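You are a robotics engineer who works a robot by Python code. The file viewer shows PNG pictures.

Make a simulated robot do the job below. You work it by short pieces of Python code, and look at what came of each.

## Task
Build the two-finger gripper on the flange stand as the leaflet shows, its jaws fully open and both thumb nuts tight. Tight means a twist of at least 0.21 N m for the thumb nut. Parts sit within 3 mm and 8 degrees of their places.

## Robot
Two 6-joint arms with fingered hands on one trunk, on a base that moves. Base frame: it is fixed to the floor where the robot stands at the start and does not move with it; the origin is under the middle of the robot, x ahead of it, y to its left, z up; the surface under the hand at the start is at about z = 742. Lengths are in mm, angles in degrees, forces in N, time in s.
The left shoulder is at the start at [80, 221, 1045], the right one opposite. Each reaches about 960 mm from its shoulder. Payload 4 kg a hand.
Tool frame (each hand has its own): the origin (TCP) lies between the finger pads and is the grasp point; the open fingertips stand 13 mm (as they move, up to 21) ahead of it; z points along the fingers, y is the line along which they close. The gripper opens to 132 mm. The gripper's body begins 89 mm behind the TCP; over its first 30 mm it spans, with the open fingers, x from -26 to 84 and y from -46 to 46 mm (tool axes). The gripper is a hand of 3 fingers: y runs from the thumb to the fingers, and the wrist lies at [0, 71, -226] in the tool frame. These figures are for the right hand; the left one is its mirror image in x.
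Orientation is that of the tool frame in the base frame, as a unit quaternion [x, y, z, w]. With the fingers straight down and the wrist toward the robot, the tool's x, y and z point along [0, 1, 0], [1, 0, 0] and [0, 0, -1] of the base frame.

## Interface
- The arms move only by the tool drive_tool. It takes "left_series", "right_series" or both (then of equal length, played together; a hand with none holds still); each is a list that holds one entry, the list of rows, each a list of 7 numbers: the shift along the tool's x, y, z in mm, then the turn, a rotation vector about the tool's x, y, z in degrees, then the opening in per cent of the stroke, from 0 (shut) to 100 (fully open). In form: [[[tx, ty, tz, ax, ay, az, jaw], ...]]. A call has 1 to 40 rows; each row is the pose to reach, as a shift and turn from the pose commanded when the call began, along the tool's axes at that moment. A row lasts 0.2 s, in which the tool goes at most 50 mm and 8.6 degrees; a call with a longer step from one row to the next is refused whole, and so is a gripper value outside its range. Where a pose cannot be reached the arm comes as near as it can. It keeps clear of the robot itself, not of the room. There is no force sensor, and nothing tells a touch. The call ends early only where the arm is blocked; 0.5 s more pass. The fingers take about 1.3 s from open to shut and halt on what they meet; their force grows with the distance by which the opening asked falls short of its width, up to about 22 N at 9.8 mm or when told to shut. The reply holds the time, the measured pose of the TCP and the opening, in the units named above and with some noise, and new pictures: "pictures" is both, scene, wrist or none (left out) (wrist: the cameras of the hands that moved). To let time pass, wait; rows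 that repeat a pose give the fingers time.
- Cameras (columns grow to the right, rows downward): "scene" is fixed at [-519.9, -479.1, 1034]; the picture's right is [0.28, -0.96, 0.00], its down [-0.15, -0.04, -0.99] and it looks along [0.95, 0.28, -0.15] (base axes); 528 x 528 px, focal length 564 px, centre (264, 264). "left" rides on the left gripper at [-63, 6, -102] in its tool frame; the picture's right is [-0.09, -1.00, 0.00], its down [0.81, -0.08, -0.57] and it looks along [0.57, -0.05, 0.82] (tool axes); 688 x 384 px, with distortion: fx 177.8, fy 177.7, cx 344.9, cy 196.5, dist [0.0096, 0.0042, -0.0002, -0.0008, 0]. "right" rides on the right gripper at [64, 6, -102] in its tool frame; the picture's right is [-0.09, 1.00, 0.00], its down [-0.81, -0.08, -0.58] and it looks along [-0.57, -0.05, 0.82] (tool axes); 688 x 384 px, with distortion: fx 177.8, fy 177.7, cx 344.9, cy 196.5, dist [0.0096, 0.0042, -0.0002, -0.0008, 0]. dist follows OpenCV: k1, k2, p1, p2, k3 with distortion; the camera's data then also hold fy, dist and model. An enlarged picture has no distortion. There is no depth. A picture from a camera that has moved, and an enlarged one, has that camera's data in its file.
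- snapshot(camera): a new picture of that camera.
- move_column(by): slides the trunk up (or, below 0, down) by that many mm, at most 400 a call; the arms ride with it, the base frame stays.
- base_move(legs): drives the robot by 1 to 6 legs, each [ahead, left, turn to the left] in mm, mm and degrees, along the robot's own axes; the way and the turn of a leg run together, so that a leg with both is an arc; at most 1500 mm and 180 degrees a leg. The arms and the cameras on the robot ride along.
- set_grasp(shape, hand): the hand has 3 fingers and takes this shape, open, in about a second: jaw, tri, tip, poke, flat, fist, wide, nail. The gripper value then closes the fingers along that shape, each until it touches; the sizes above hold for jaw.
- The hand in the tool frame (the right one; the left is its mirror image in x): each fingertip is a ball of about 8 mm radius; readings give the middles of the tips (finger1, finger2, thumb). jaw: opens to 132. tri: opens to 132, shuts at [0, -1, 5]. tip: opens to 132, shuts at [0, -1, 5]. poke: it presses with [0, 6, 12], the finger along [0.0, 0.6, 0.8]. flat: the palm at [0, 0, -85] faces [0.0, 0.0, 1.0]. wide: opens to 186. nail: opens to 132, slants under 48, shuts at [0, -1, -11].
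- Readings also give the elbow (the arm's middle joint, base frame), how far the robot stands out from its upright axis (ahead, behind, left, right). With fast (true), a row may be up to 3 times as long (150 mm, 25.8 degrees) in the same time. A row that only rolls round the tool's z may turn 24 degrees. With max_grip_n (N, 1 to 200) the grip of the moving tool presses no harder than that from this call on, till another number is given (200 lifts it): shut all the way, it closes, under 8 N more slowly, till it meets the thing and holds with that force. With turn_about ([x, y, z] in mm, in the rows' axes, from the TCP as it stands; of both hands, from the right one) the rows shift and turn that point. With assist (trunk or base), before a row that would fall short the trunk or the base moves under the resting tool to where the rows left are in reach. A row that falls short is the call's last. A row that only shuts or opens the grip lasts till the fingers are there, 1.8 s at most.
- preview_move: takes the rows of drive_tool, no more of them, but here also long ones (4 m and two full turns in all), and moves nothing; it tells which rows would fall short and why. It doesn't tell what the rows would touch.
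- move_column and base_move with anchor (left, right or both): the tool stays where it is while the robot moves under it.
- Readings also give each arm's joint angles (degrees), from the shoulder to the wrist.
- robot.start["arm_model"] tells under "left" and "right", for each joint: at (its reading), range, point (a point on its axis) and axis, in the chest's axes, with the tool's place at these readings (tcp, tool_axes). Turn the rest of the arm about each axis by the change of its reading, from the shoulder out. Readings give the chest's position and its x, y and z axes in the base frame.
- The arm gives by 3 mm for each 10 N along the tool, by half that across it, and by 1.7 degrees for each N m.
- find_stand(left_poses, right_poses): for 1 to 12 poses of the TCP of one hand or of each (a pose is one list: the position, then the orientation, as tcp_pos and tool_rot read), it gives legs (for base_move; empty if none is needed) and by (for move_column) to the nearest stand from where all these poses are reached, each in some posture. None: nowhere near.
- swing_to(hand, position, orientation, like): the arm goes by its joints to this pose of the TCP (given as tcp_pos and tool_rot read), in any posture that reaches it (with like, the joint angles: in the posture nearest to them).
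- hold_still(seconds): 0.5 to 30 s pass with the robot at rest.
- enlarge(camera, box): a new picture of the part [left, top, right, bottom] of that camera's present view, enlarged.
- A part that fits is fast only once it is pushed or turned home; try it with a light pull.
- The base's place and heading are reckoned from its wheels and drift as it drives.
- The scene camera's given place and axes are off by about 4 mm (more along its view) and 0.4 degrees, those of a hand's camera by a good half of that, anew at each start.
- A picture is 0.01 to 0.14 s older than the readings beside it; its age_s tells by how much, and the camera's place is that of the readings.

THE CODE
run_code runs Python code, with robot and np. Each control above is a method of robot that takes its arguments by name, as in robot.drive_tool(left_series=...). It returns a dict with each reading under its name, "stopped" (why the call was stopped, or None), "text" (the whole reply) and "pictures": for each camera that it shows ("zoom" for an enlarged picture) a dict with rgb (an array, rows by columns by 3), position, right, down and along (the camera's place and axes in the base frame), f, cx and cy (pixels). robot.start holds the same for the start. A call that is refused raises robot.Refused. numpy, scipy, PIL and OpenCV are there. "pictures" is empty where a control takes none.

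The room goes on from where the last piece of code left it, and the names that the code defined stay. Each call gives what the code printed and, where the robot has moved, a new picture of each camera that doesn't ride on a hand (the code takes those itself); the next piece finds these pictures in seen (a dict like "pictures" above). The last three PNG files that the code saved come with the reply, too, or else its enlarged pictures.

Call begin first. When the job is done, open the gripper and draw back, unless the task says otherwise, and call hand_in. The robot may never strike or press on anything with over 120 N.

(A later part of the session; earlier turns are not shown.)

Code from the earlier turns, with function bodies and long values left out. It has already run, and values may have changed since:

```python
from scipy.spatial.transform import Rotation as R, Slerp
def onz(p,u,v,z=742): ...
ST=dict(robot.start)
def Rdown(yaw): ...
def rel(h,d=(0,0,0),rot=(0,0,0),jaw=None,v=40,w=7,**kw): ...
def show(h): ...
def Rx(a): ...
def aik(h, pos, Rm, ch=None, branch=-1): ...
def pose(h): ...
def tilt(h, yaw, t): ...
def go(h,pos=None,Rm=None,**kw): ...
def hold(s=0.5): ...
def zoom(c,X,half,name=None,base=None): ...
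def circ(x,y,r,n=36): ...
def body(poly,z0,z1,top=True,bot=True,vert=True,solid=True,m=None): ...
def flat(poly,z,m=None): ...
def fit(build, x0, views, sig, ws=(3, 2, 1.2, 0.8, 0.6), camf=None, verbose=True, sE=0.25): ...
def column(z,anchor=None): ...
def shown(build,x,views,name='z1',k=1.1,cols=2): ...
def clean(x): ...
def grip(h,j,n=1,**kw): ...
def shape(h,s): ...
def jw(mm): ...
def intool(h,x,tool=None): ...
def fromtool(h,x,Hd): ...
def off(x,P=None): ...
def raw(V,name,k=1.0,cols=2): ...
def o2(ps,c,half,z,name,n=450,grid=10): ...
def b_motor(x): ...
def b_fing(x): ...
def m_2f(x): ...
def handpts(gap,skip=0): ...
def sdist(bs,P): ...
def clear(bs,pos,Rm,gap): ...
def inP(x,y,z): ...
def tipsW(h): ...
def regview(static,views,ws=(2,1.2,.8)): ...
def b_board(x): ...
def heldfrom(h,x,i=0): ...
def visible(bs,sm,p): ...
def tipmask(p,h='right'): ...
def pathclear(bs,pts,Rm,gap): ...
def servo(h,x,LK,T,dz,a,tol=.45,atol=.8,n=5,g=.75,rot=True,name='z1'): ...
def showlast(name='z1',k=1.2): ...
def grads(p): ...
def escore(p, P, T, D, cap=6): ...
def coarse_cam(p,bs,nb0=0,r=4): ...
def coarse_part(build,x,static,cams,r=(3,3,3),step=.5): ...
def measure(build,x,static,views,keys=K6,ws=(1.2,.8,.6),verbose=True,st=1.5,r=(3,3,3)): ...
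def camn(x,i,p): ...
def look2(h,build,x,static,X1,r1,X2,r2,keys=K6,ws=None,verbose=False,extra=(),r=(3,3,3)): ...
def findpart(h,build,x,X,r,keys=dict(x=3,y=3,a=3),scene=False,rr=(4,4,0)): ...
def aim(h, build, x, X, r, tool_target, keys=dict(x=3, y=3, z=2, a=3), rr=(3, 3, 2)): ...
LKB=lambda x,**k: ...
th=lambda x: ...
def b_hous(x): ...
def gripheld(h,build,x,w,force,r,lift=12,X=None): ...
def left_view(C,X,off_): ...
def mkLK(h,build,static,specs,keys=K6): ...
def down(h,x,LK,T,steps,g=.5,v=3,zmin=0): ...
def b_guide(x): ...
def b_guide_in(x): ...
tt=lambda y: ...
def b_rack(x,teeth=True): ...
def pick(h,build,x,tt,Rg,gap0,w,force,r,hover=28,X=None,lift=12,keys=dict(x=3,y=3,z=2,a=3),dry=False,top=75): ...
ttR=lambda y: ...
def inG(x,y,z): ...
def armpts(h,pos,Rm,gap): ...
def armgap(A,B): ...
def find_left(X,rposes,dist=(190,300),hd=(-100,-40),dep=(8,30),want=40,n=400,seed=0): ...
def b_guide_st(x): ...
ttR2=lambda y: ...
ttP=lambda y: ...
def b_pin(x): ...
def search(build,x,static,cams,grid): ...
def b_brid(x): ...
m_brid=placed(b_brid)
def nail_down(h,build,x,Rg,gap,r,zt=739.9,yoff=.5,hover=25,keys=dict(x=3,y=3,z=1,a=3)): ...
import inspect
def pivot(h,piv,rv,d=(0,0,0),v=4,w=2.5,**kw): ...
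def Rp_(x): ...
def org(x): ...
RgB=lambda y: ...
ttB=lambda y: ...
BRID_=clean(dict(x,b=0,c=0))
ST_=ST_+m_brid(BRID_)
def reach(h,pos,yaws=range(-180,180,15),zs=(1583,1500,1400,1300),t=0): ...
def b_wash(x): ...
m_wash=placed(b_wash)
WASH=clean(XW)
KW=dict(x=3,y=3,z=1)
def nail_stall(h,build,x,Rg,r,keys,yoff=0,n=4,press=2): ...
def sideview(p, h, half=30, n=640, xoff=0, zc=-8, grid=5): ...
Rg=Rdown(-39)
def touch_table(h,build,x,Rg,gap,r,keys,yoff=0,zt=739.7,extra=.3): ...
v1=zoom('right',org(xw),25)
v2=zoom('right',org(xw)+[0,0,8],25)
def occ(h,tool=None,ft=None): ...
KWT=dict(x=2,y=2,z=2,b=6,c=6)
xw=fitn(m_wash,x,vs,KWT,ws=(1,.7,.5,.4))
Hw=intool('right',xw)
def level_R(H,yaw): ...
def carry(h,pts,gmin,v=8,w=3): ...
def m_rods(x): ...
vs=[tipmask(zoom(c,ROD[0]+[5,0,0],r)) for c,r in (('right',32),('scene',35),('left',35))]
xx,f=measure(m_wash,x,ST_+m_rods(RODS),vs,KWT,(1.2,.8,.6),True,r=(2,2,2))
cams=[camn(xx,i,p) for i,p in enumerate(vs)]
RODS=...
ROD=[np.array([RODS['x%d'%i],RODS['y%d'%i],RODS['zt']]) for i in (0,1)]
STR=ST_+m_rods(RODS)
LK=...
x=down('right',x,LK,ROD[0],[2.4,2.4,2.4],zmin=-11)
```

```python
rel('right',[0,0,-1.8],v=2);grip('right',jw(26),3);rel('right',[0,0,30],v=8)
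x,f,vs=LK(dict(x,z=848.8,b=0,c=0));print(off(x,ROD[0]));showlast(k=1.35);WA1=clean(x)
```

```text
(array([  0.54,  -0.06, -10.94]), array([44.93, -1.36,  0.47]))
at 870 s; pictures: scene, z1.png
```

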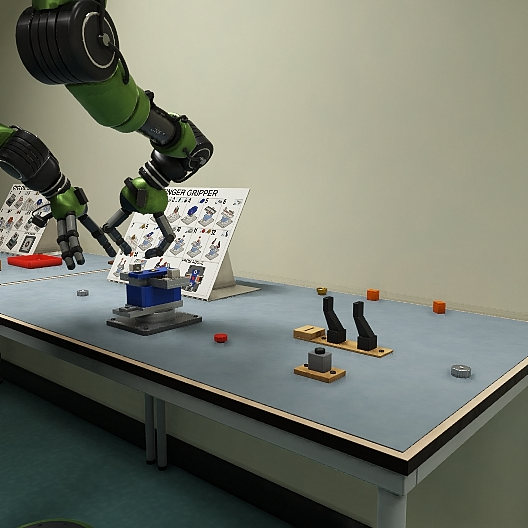

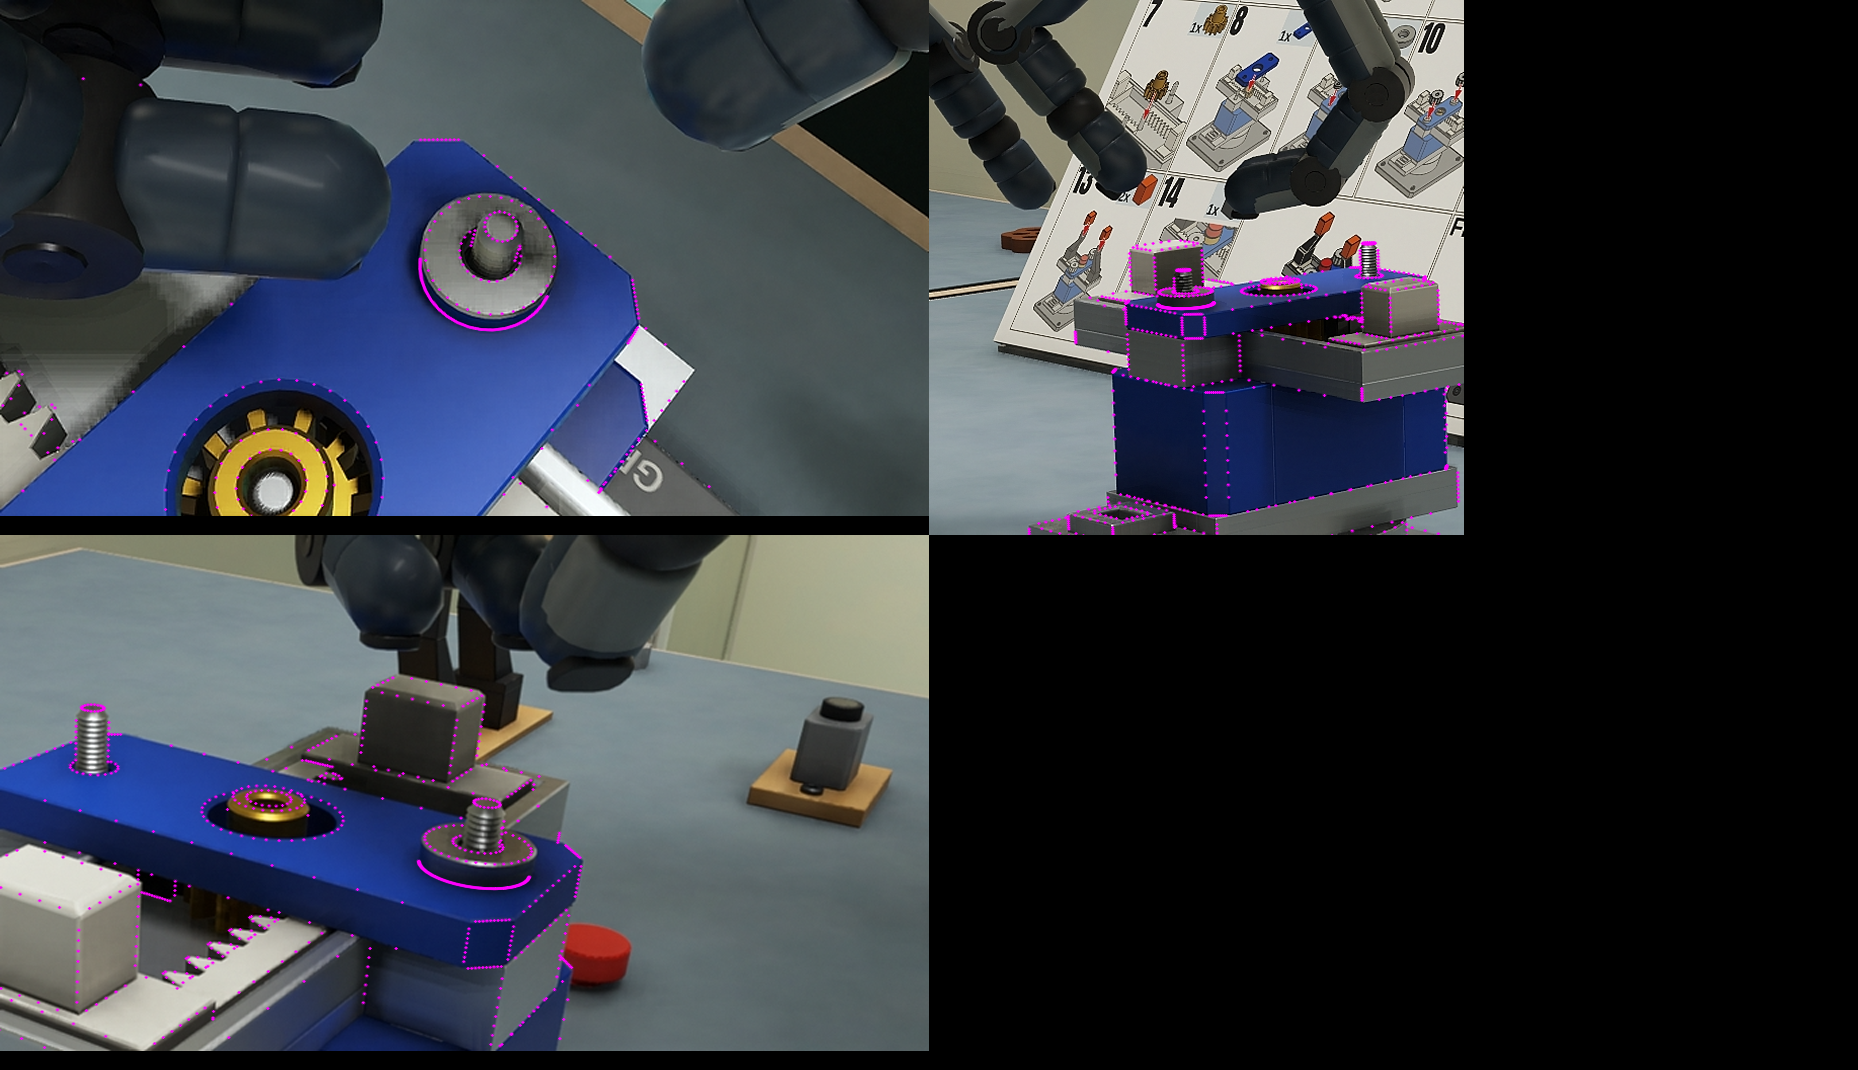

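```python
STR=ST_+m_rods(RODS)+m_wash(WA1)
go('right',[430,200,990],Rdown(-90),v=25)
go('left',[470,470,960],tilt('left',-130,5));go('left',[490,640,1060],tilt('left',-115,5))
go('right',[500,330,990],Rdown(-112),v=25)
column(1490);show('right');show('left')
go('right',[555,400,830],Rdown(-115),v=20);hold(.5)
W2=np.array([576,414,745.]);v=zoom('right',W2,40);raw([v],'z1',1);o2([v],W2[:2],30,745.5,'z2',n=500,grid=5);show('right')
```

```text
right [500.59 328.36 897.2 ] yaw -112.1 z [0.006, -0.004, -1.0] gap 26.5 q [-33.9  -7.7   0.  105.7  22.9 -64.7 142.5] t 880.1
left [493.55 639.19 969.8 ] yaw -114.9 z [0.08, -0.034, -0.996] gap 131.9 q [  14.1  -17.7    0.   126.3  -27.7  -78.8 -129.6] t 880.1
right [554.06 400.63 829.3 ] yaw -115.1 z [-0.004, 0.0, -1.0] gap 26.5 q [-38.2   6.4   0.   78.9  21.8 -50.3 145.1] t 882.5
at 882 s; pictures: scene, z1.png, z2.png
```

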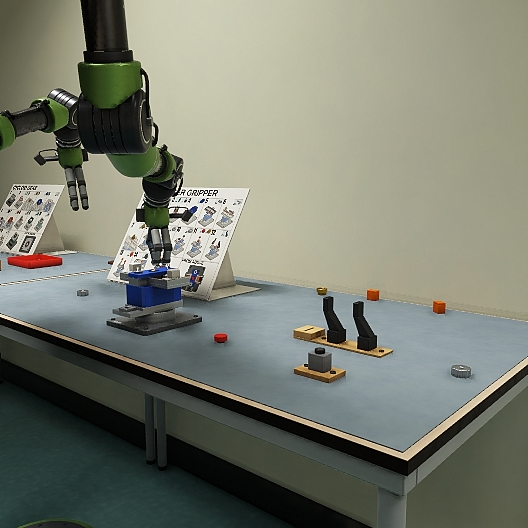

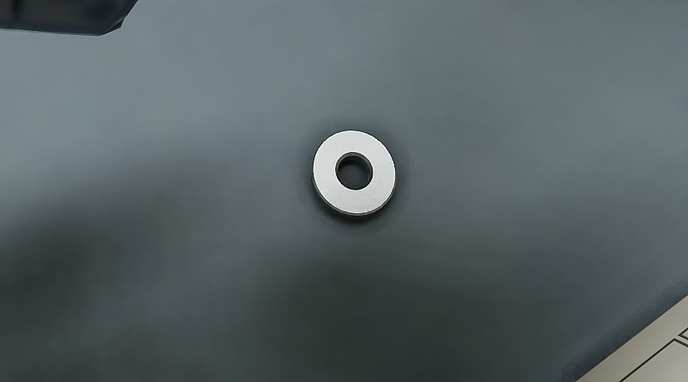

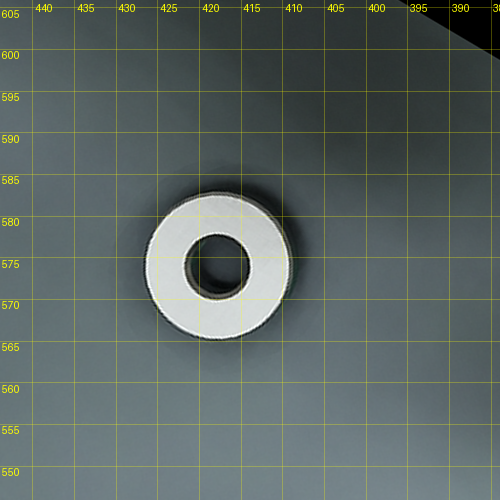

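```python
Hh,Ww=v['rgb'].shape[:2]
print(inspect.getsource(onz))
print([onz(v,np.array([Ww-a,Hh-b]),742) for a,b in ((578,380),(686,297))])
Rg=Rdown(-124);print(aik('right',[574,418,740],Rg))
go('right',[570,416,775],Rg,v=12)
xw=touch_table('right',m_wash,dict(WASH,x=574,y=417.7),Rg,28,25,KW)
grip('right',0,1,max_grip_n=5);print(ST['right_finger_gap'],ST['right_fingertips'],pose('right')[0])
v1=zoom('right',org(xw),25)
rel('right',[0,0,8],v=8);hold(.5);print(ST['right_finger_gap'],ST['right_fingertips'],pose('right')[0])
v2=zoom('right',org(xw)+[0,0,8],25);raw([v1,v2],'z1',1.2)
```

```text
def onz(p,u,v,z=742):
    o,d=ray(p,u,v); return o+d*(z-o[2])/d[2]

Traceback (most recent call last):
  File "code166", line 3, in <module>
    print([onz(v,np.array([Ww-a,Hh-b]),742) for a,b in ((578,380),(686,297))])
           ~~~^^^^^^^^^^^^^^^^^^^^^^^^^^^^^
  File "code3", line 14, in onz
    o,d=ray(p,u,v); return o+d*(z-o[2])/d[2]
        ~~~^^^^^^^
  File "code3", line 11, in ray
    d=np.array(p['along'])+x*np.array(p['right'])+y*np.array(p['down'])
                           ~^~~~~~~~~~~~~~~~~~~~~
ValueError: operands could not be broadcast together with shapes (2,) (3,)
at 882 s; pictures: none, as the robot has not moved
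```

```python
print([onz(v,Ww-a,Hh-b,742) for a,b in ((578,380),(686,297))])
Rg=Rdown(-124);print(aik('right',[574,418,740],Rg))
s=zoom('scene',[640,310,800],70);raw([s],'z1',2)
```

```text
[array([626.94, 432.84, 742.  ]), array([627.15, 461.34, 742.  ])]
(array([-39.56,  16.93,   0.  ,  48.23,  22.33, -27.84, 147.63]), np.float64(24.37110385776623), array([ 308.77,  170.01, 1143.51]))
at 882 s; pictures: z1.png
```

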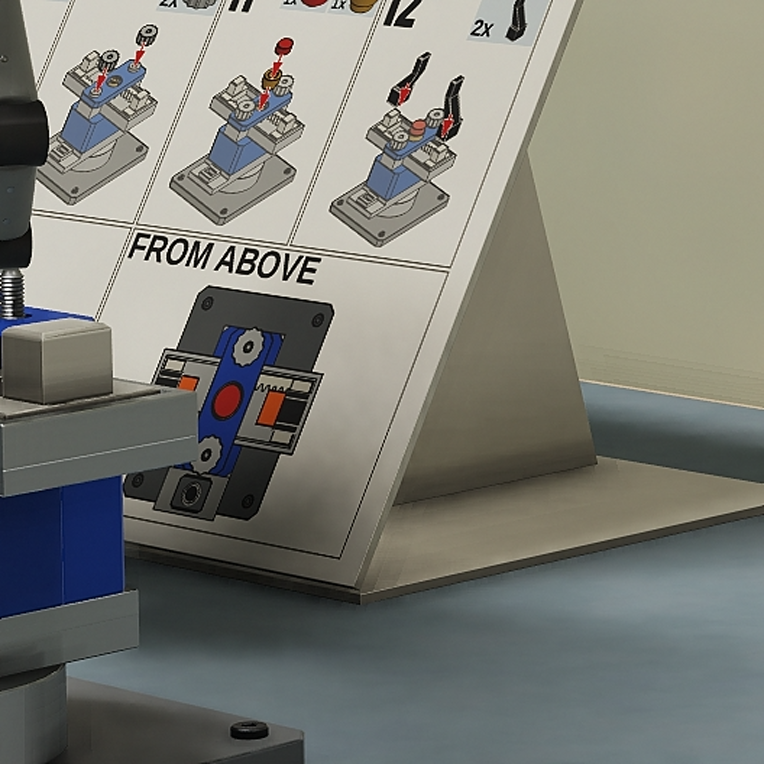

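```python
go('right',[570,416,775],Rg,v=12)
xw=touch_table('right',m_wash,dict(WASH,x=574,y=417.7),Rg,28,25,KW)
grip('right',0,1,max_grip_n=5);print(ST['right_finger_gap'],ST['right_fingertips'],pose('right')[0])
v1=zoom('right',org(xw),25)
rel('right',[0,0,8],v=8);hold(.5);print(ST['right_finger_gap'],ST['right_fingertips'],pose('right')[0])
v2=zoom('right',org(xw)+[0,0,8],25);raw([v1,v2],'z1',1.2)
```

```text
fit {'x': (573.21, 0.09), 'y': (419.97, 0.1)} n [204] med [0.1]
fit {'x': (573.47, 0.1), 'y': (420.82, 0.11)} n [205] med [0.11]
fit {'x': (571.19, 0.11), 'y': (419.5, 0.11)} n [207] med [0.12]
fit {'x': (571.62, 0.11), 'y': (420.13, 0.11)} n [210] med [0.13]
fit {'x': (573.26, 0.11), 'y': (420.0, 0.11)} n [197] med [0.1]
[571.31 419.34 740.5 ] [ -0.2 -22.7 -12.2]
[571.39 419.16 740.3 ] [ -0.2 -22.7 -12.2]
[572.44 420.73 740.2 ] [ -0.2 -22.7 -12.2]
[572.53 420.77 740.1 ] [  0.1 -22.8 -13. ]
fit {'x': (570.89, 0.1), 'y': (420.97, 0.11)} n [206] med [0.12]
[-1.64  0.2  -0.4 ]
7.8 [[12.3, 11.0, -10.9], [-12.1, 10.2, -10.9], [0.3, -13.1, -12.6]] [572.43 420.51 739.9 ]
6.9 [[12.3, 9.8, -11.2], [-12.1, 10.2, -10.9], [0.3, -13.1, -12.6]] [571.82 418.7  745.8 ]
at 893 s; pictures: scene, z1.png
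```

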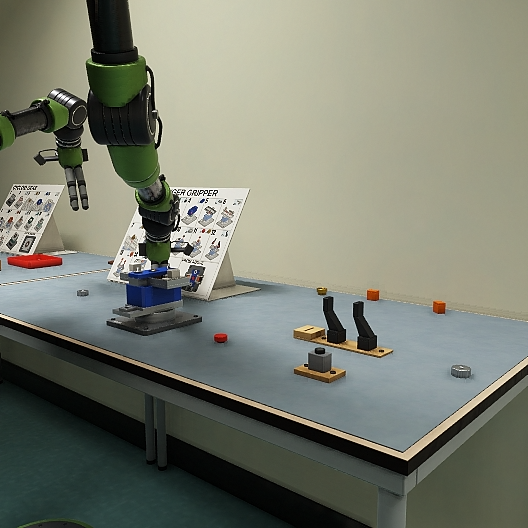

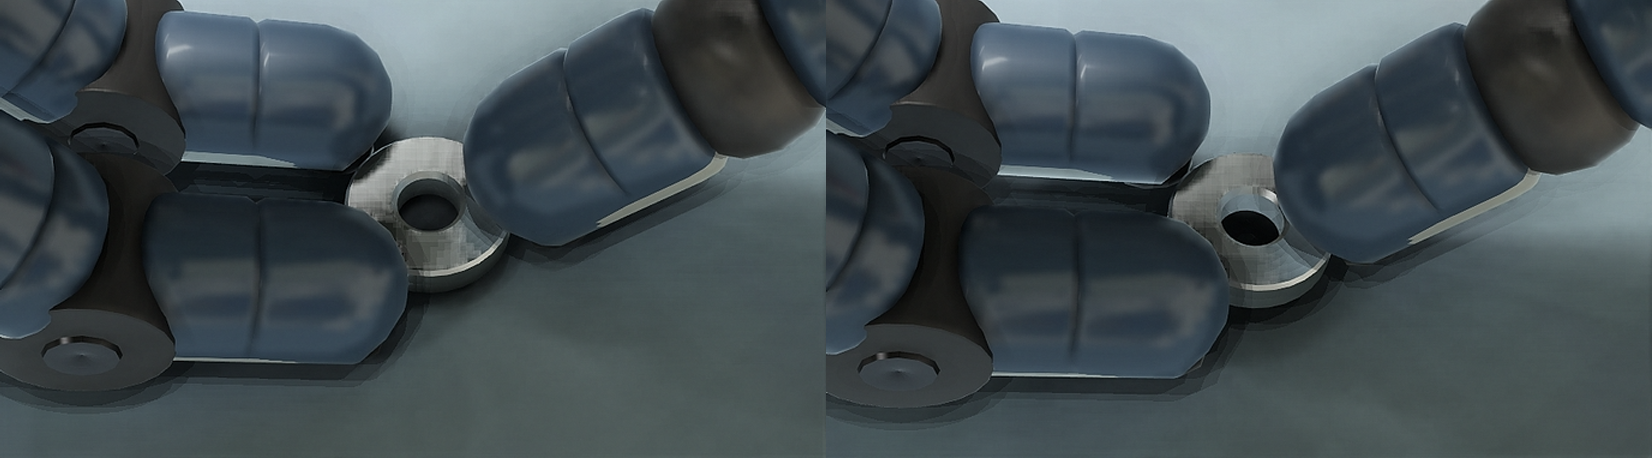

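```python
carry('right',[([545,390,760],Rdown(-120))],3.5)
column(1583);print(ST['right_finger_gap']);show('right')
Rw=level_R(Hw,-52)@Rx(-3)
Rw=R.from_rotvec(R.from_matrix(level_R(Hw,-52)@Rdown(-52).T).as_rotvec()*.6).as_matrix()@Rdown(-52)
carry('right',[([520,320,880],Rdown(-100)),(ROD[1]+[0,0,16],Rw)],3.5)
left_view([330,450,925],ROD[1]+[-10,0,-5],-8)
LK=mkLK('right',m_wash,STR,[('right',ROD[1]+[-5,0,0],32),('scene',ROD[1]+[-10,0,0],35),('left',ROD[1]+[-10,0,0],35)],keys=KWT)
x,f,vs=LK(fromtool('right',WASH,Hw),verbose=True);print(off(x,ROD[1]),intool('right',x)[0]);showlast(k=1.35)
```

```text
at [545 390 760] gap 6.6
6.0
right [544.55 390.33 852.  ] yaw -120.2 z [-0.002, -0.004, -1.0] gap 6.0 q [-38.8   7.3   0.   65.5  22.2 -36.7 145.8] t 897.2
at [520 320 880] gap 6.0
at [456. 243. 876.] gap 6.0
left [387.91 360.27 868.9 ] yaw -150.9 z [0.25, -0.447, -0.859] gap 131.9 q [-50.9 -33.    0.   97.  -56.7 -42.3 -52.6] t 907.6
fit {'x': (455.87, 0.19), 'y': (242.77, 0.18), 'z': (874.52, 0.1), 'b': (-1.04, 0.69), 'c': (2.03, 0.86)} n [380, 1065, 846] med [0.08, 0.11, 0.09]
  cam shifts [array([ 0.44, -0.29, -1.12]), array([-0.05,  0.29, -0.26]), array([-0.2 ,  1.04, -0.51])]
(array([ 0.26, -0.08, 14.91]), array([38.4 , -1.04,  2.03])) [ 0.19 -1.53 -0.78]
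at 908 s; pictures: scene, z1.png
```

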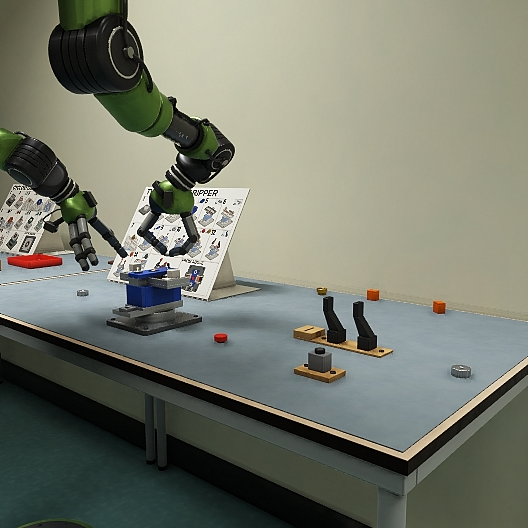

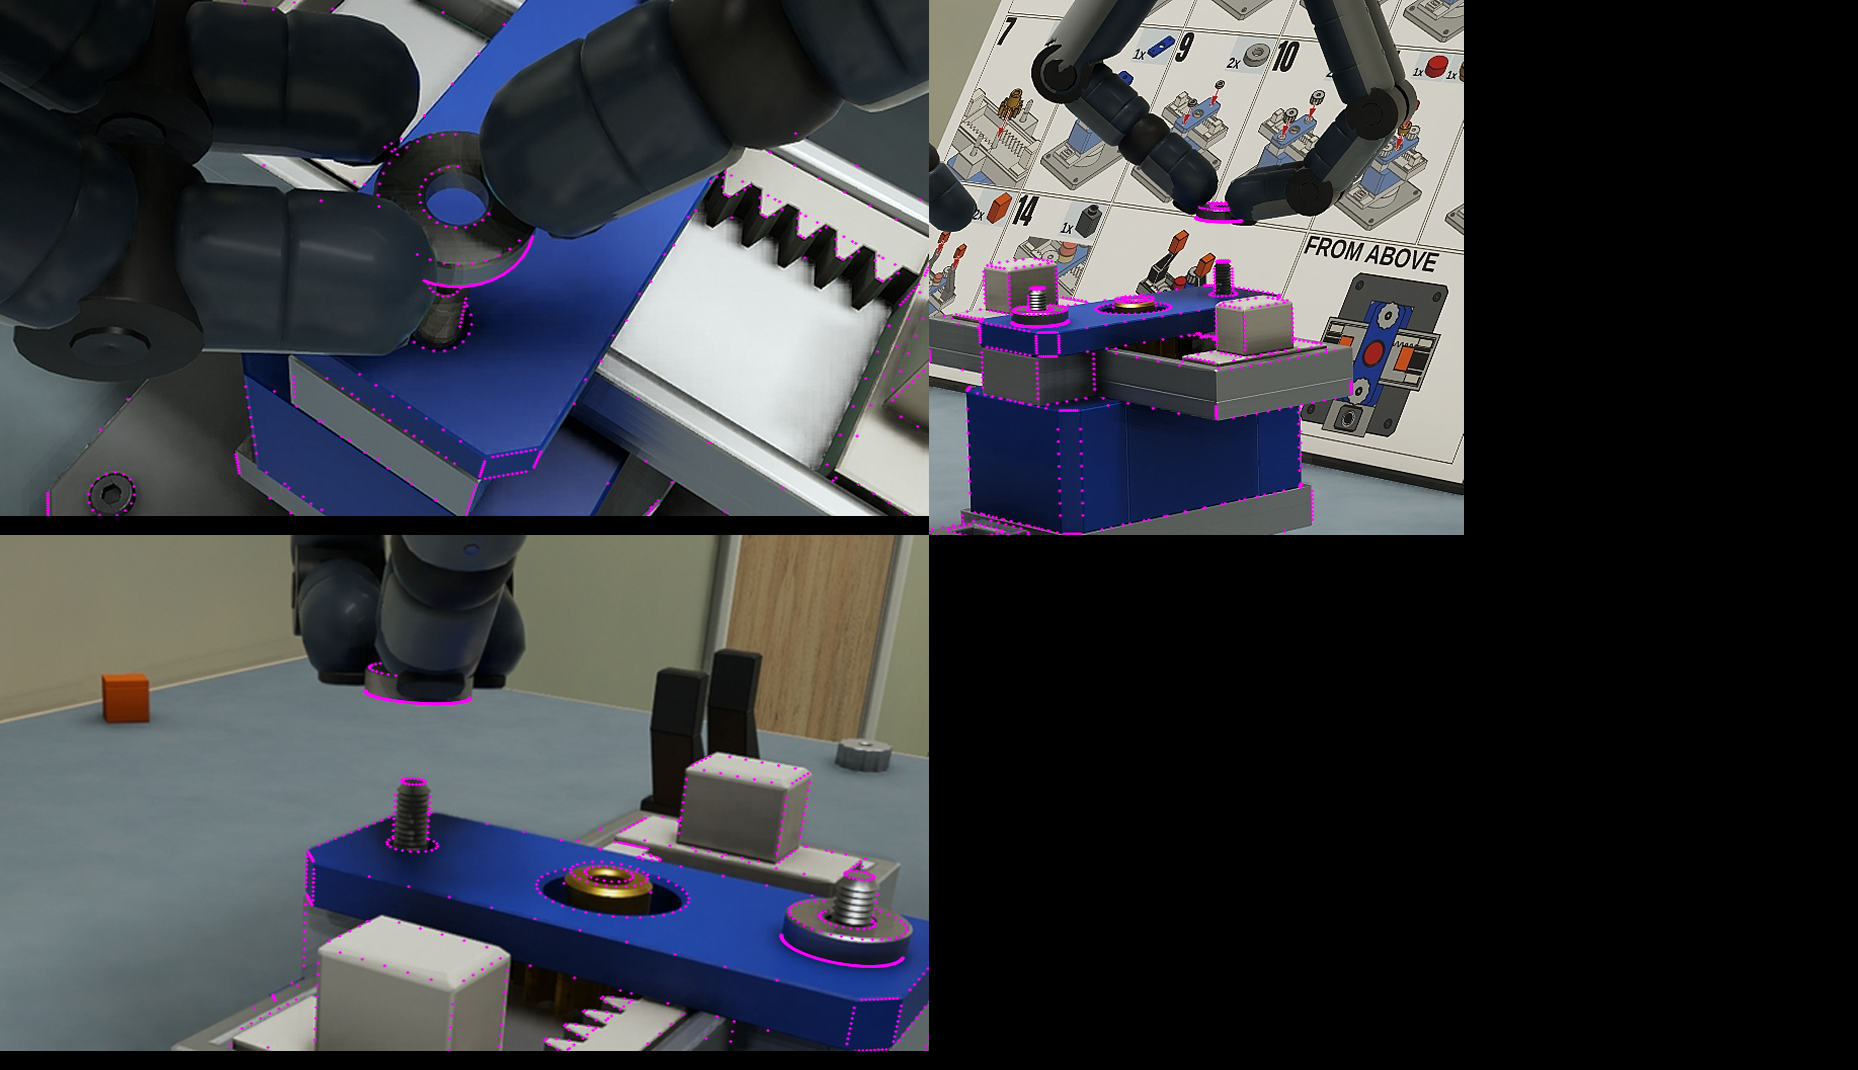

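```python
x=servo('right',clean(x),LK,ROD[1],3,x['a'],tol=.4,atol=3,rot=False)
x=down('right',x,LK,ROD[1],[2.4,2.4,2.4],zmin=-11);showlast(k=1.35)
```

```text
servo [-0.55 -0.02  2.35] [38.4  -1.17  2.62]
servo [-0.5  -0.25  2.81] [38.4  -1.42  2.67]
servo [-0.05 -0.26  3.53] [38.4  -1.02  2.6 ]
down 2.4 [-0.11  0.39  1.38] [38.4  -1.14  3.66] tcp [455.73 243.51 861.8 ] gap 6.0
down 2.4 [0.24 0.56 0.02] [38.4  -1.18  3.42] tcp [457.22 241.66 859.6 ] gap 6.0
down 2.4 [ 0.36  0.29 -3.26] [38.4  -1.18  3.17] tcp [457.88 242.62 857.4 ] gap 6.0
at 912 s; pictures: scene, z1.png
```

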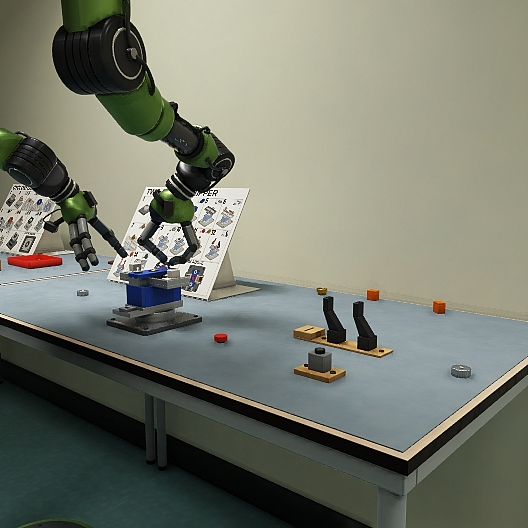

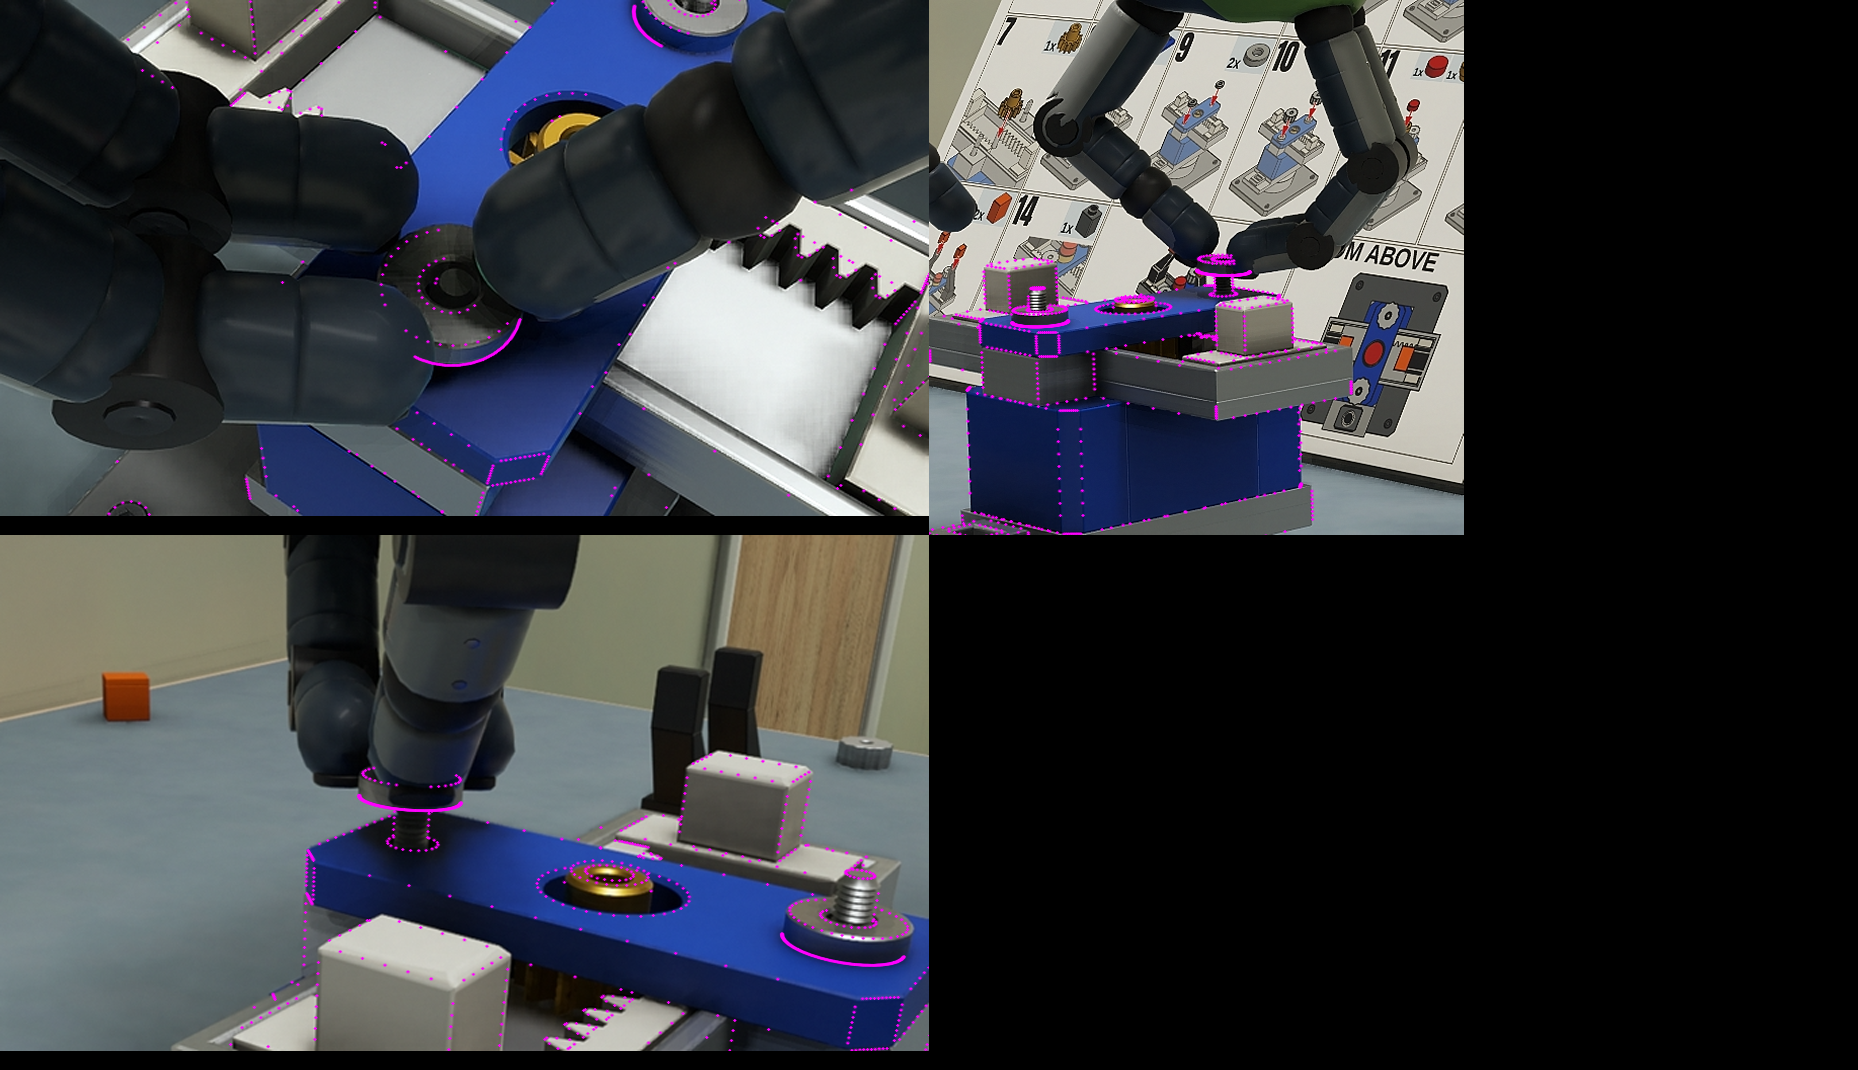

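```python
x=down('right',x,LK,ROD[1],[2,1.6],zmin=-11)
grip('right',jw(26),3);rel('right',[0,0,30],v=8)
x,f,vs=LK(dict(x,z=848.8,b=0,c=0));print(off(x,ROD[1]));showlast(k=1.35);WA2=clean(x)
```

```text
down 2 [ 0.15  0.42 -4.81] [38.4  -0.98  4.08] tcp [456.19 242.73 854.8 ] gap 6.0
down 1.6 [ 0.14  0.21 -6.66] [38.4  -1.1   3.13] tcp [457.06 242.25 853.7 ] gap 5.9
(array([  0.13,   0.27, -10.77]), array([38.4 , -0.87, -1.53]))
at 916 s; pictures: scene, z1.png
```

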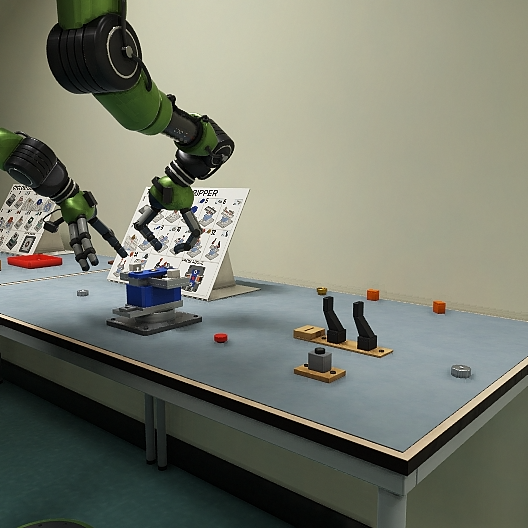

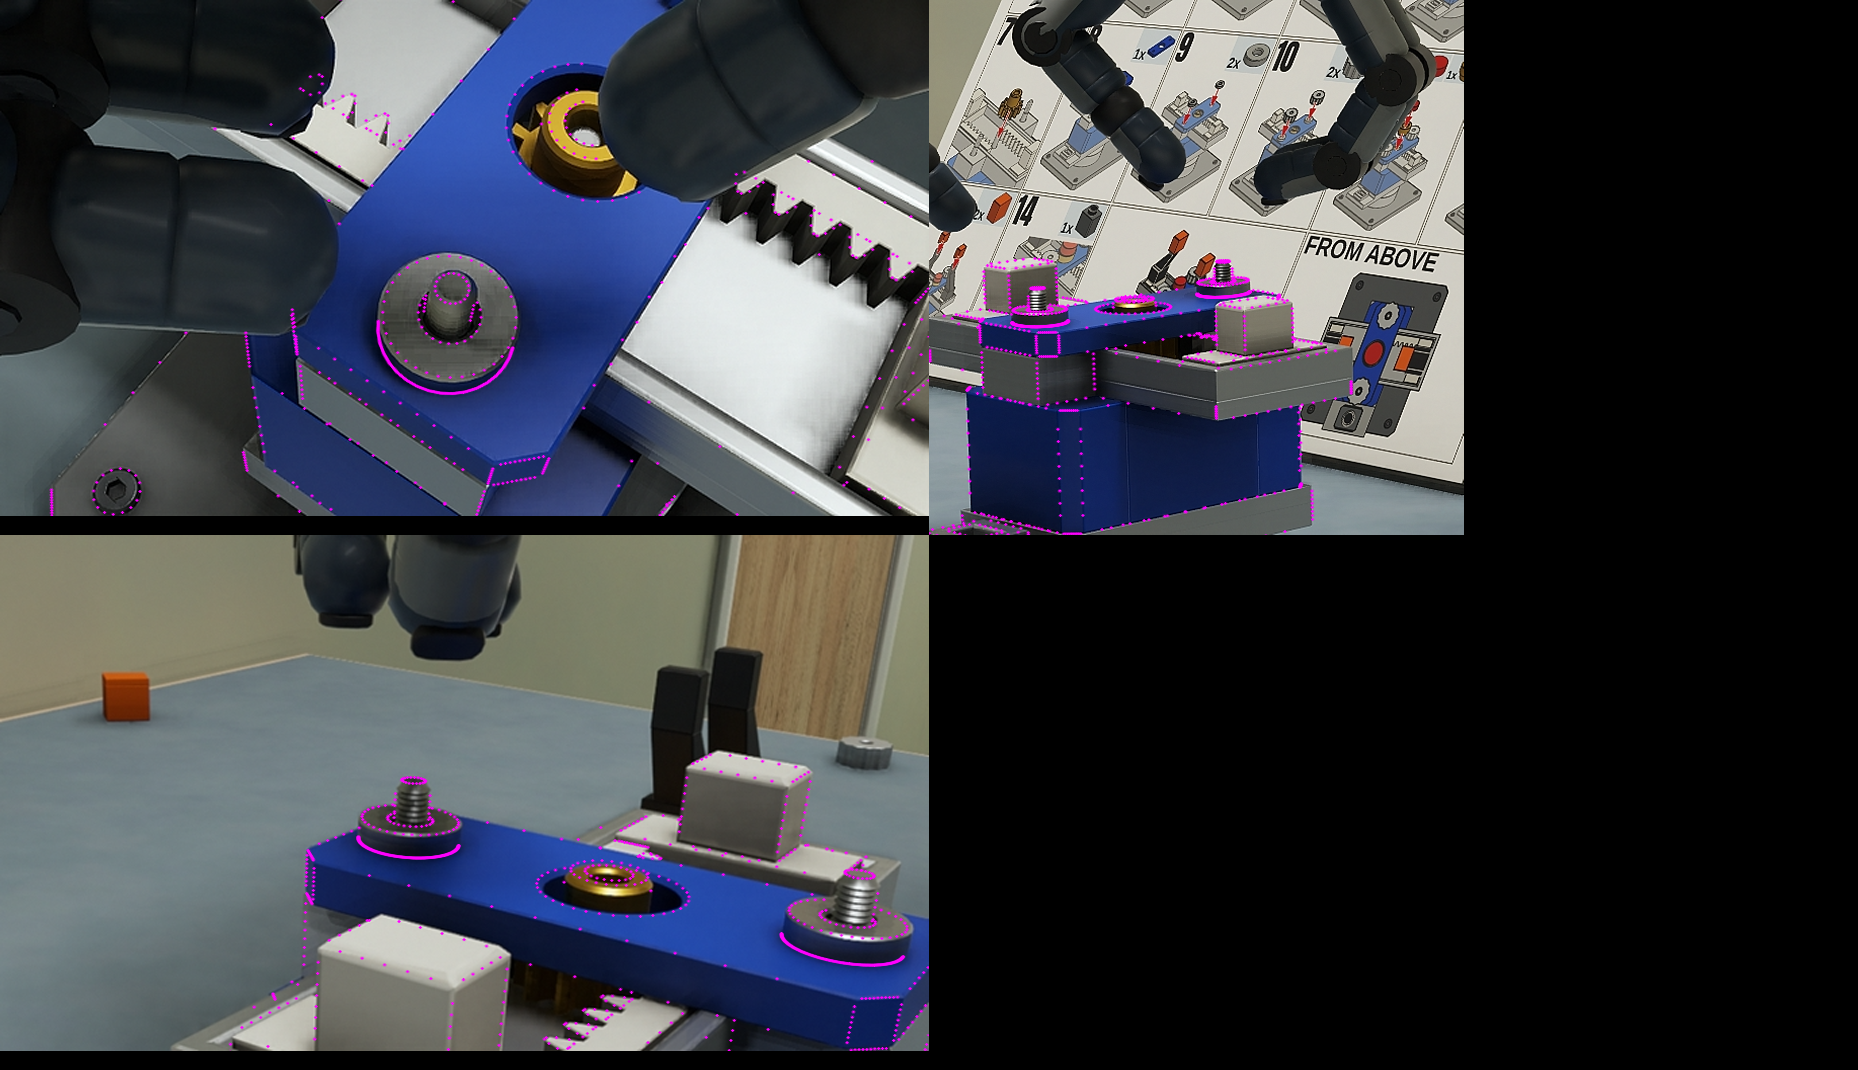

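```python
STR=ST_+m_rods(RODS)+m_wash(WA1)+m_wash(WA2)
rel('right',[0,0,50],v=20)
for h in ('right','left'):
    for i in (0,1):
        print(h,i,[(yw,round(aik(h,ROD[i]+[0,0,8],Rdown(yw))[1])) for yw in range(-180,180,15)])
        print('   q2',[(round(aik(h,ROD[i]+[0,0,8],Rdown(yw))[0][1])) for yw in range(-180,180,15)])
print('n1');reach('right',[524,-348,756],zs=(1500,1450,1400),yaws=range(-180,180,30))
print('n2');reach('left',[481,598,756],zs=(1583,1540),yaws=range(-180,180,30))
raw([zoom('scene',[524,-348,748],25),zoom('scene',[481,598,748],25)],'z1',2)
```

```text
right 0 [(-180, 42), (-165, 40), (-150, 21), (-135, -2), (-120, 31), (-105, 41), (-90, 43), (-75, 44), (-60, 33), (-45, 24), (-30, 16), (-15, 10), (0, 4), (15, 0), (30, -2), (45, -2), (60, -1), (75, 2), (90, 6), (105, 12), (120, 19), (135, 27), (150, 37), (165, 45)]
   q2 [-24, -26, -27, -27, -27, -25, -23, -21, -18, -15, -13, -11, -9, -8, -7, -7, -7, -8, -9, -11, -14, -16, -19, -21]
right 1 [(-180, 49), (-165, 28), (-150, -2), (-135, 17), (-120, 43), (-105, 51), (-90, 48), (-75, 38), (-60, 28), (-45, 20), (-30, 13), (-15, 7), (0, 2), (15, 0), (30, -2), (45, -1), (60, 1), (75, 5), (90, 10), (105, 17), (120, 25), (135, 34), (150, 44), (165, 51)]
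   q2 [-17, -18, -19, -18, -17, -15, -13, -10, -8, -5, -3, 0, 1, 2, 3, 2, 2, 0, -2, -4, -7, -9, -12, -15]
left 0 [(-180, 40), (-165, 39), (-150, 30), (-135, 21), (-120, 14), (-105, 8), (-90, 4), (-75, 1), (-60, -1), (-45, 0), (-30, 2), (-15, 5), (0, 10), (15, 17), (30, 25), (45, 34), (60, 44), (75, 54), (90, 51), (105, 29), (120, 1), (135, 14), (150, 39), (165, 42)]
   q2 [-10, -8, -5, -2, 1, 3, 5, 6, 6, 6, 5, 4, 2, 0, -3, -6, -9, -11, -13, -15, -16, -15, -14, -13]
left 1 [(-180, 52), (-165, 47), (-150, 37), (-135, 28), (-120, 20), (-105, 14), (-90, 9), (-75, 5), (-60, 3), (-45, 2), (-30, 3), (-15, 5), (0, 9), (15, 15), (30, 21), (45, 29), (60, 39), (75, 48), (90, 59), (105, 42), (120, 19), (135, -6), (150, 23), (165, 45)]
   q2 [-5, -2, 1, 4, 7, 9, 12, 14, 15, 15, 15, 13, 11, 9, 6, 3, 0, -2, -5, -7, -8, -8, -8, -7]
n1
1500 [(-180, 21, 33, -45), (90, 32, 27, -38), (120, 12, 22, -24), (150, 37, 24, -30)]
1450 [(-180, 48, 23, -57), (-150, 31, 33, -72), (60, 41, 27, -65), (90, 52, 20, -49), (120, 7, 17, -36), (150, 32, 18, -41)]
1400 [(-180, 48, 19, -65), (-150, 33, 27, -82), (-120, 21, 36, -94), (0, 19, 43, -96), (30, 26, 31, -89), (60, 41, 23, -74), (90, 46, 17, -57), (150, 26, 15, -50)]
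n2
1583 [(-180, 44, -10, -21), (-150, 42, -10, -20), (-120, 59, -7, -43), (-90, 52, -1, -63), (-60, 38, 5, -77), (-30, 29, 11, -86), (0, 25, 14, -90), (30, 25, 14, -90), (60, 29, 11, -86), (90, 37, 5, -78), (120, 51, -1, -64), (150, 59, -7, -44)]
1540 [(-180, 33, -15, -28), (-150, 31, -15, -27), (-120, 55, -11, -48), (-90, 46, -6, -69), (-60, 29, -1, -86), (-30, 19, 4, -96), (0, 13, 7, -102), (30, 13, 7, -102), (60, 18, 4, -97), (90, 29, -1, -86), (120, 45, -6, -70), (150, 55, -11, -49)]
at 917 s; pictures: scene, z1.png
```

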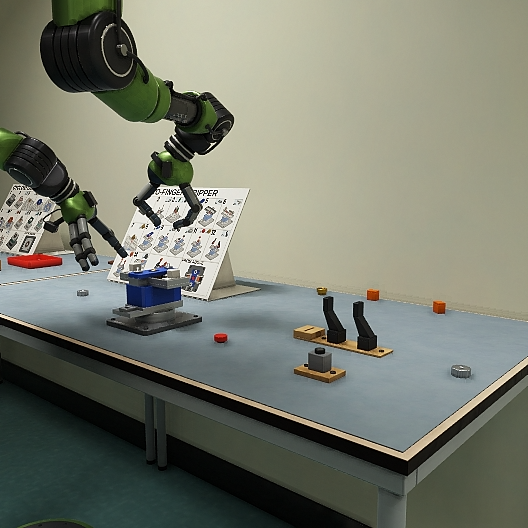

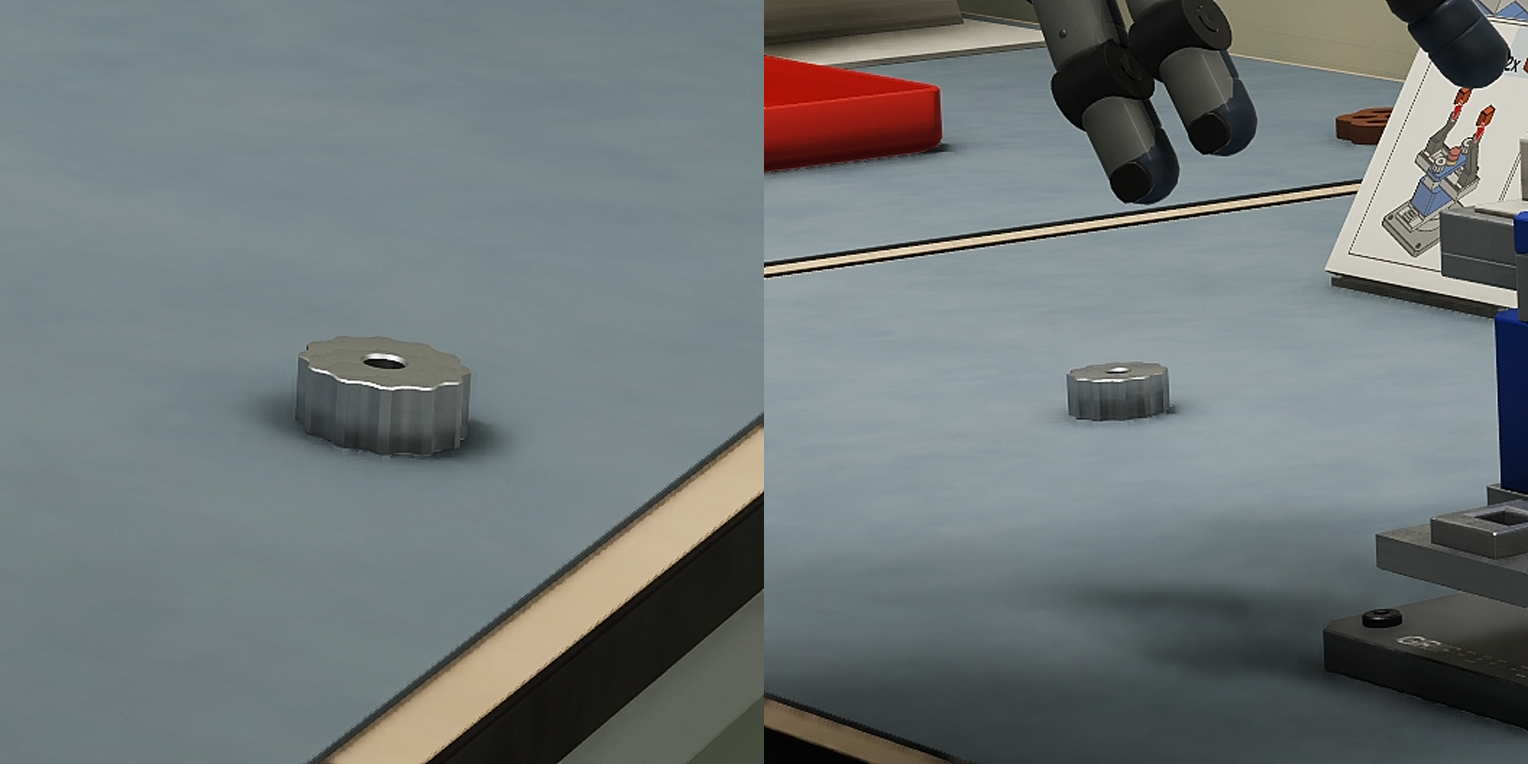

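```python
go('right',[490,120,980],Rdown(-100),v=30)
go('left',[470,470,960],tilt('left',-130,5));go('left',[490,640,1080],tilt('left',-115,5))
shape('right','jaw');grip('right',jw(44))
go('right',[540,-150,1000],Rdown(-135),v=30)
column(1500)
go('right',[530,-300,960],Rdown(-140),v=30)
column(1410);show('right');show('left')
N1=np.array([524,-348,748.])
go('right',[524,-345,810],Rdown(-140),v=20);hold(.5);VN=[zoom('right',N1,30)]
go('right',[524,-348,785],Rdown(-150),v=15);hold(.5);VN+=[zoom('right',N1,30),zoom('scene',N1,25)]
raw(VN,'z1',.95,3);o2(VN[:2],N1[:2],25,753,'z2',n=600,grid=5)
```

```text
right [ 529.5  -300.23  867.9 ] yaw -140.2 z [-0.003, 0.005, -1.0] gap 43.4 q [  57.2   19.5    0.    81.2   41.  -102.6   92.1] t 934.3
left [491.21 639.78 910.4 ] yaw -115.1 z [0.088, -0.031, -0.996] gap 131.9 q [  14.4  -17.3    0.   129.5  -27.2  -81.4 -131.5] t 934.3
at 938 s; pictures: scene, z1.png, z2.png
```

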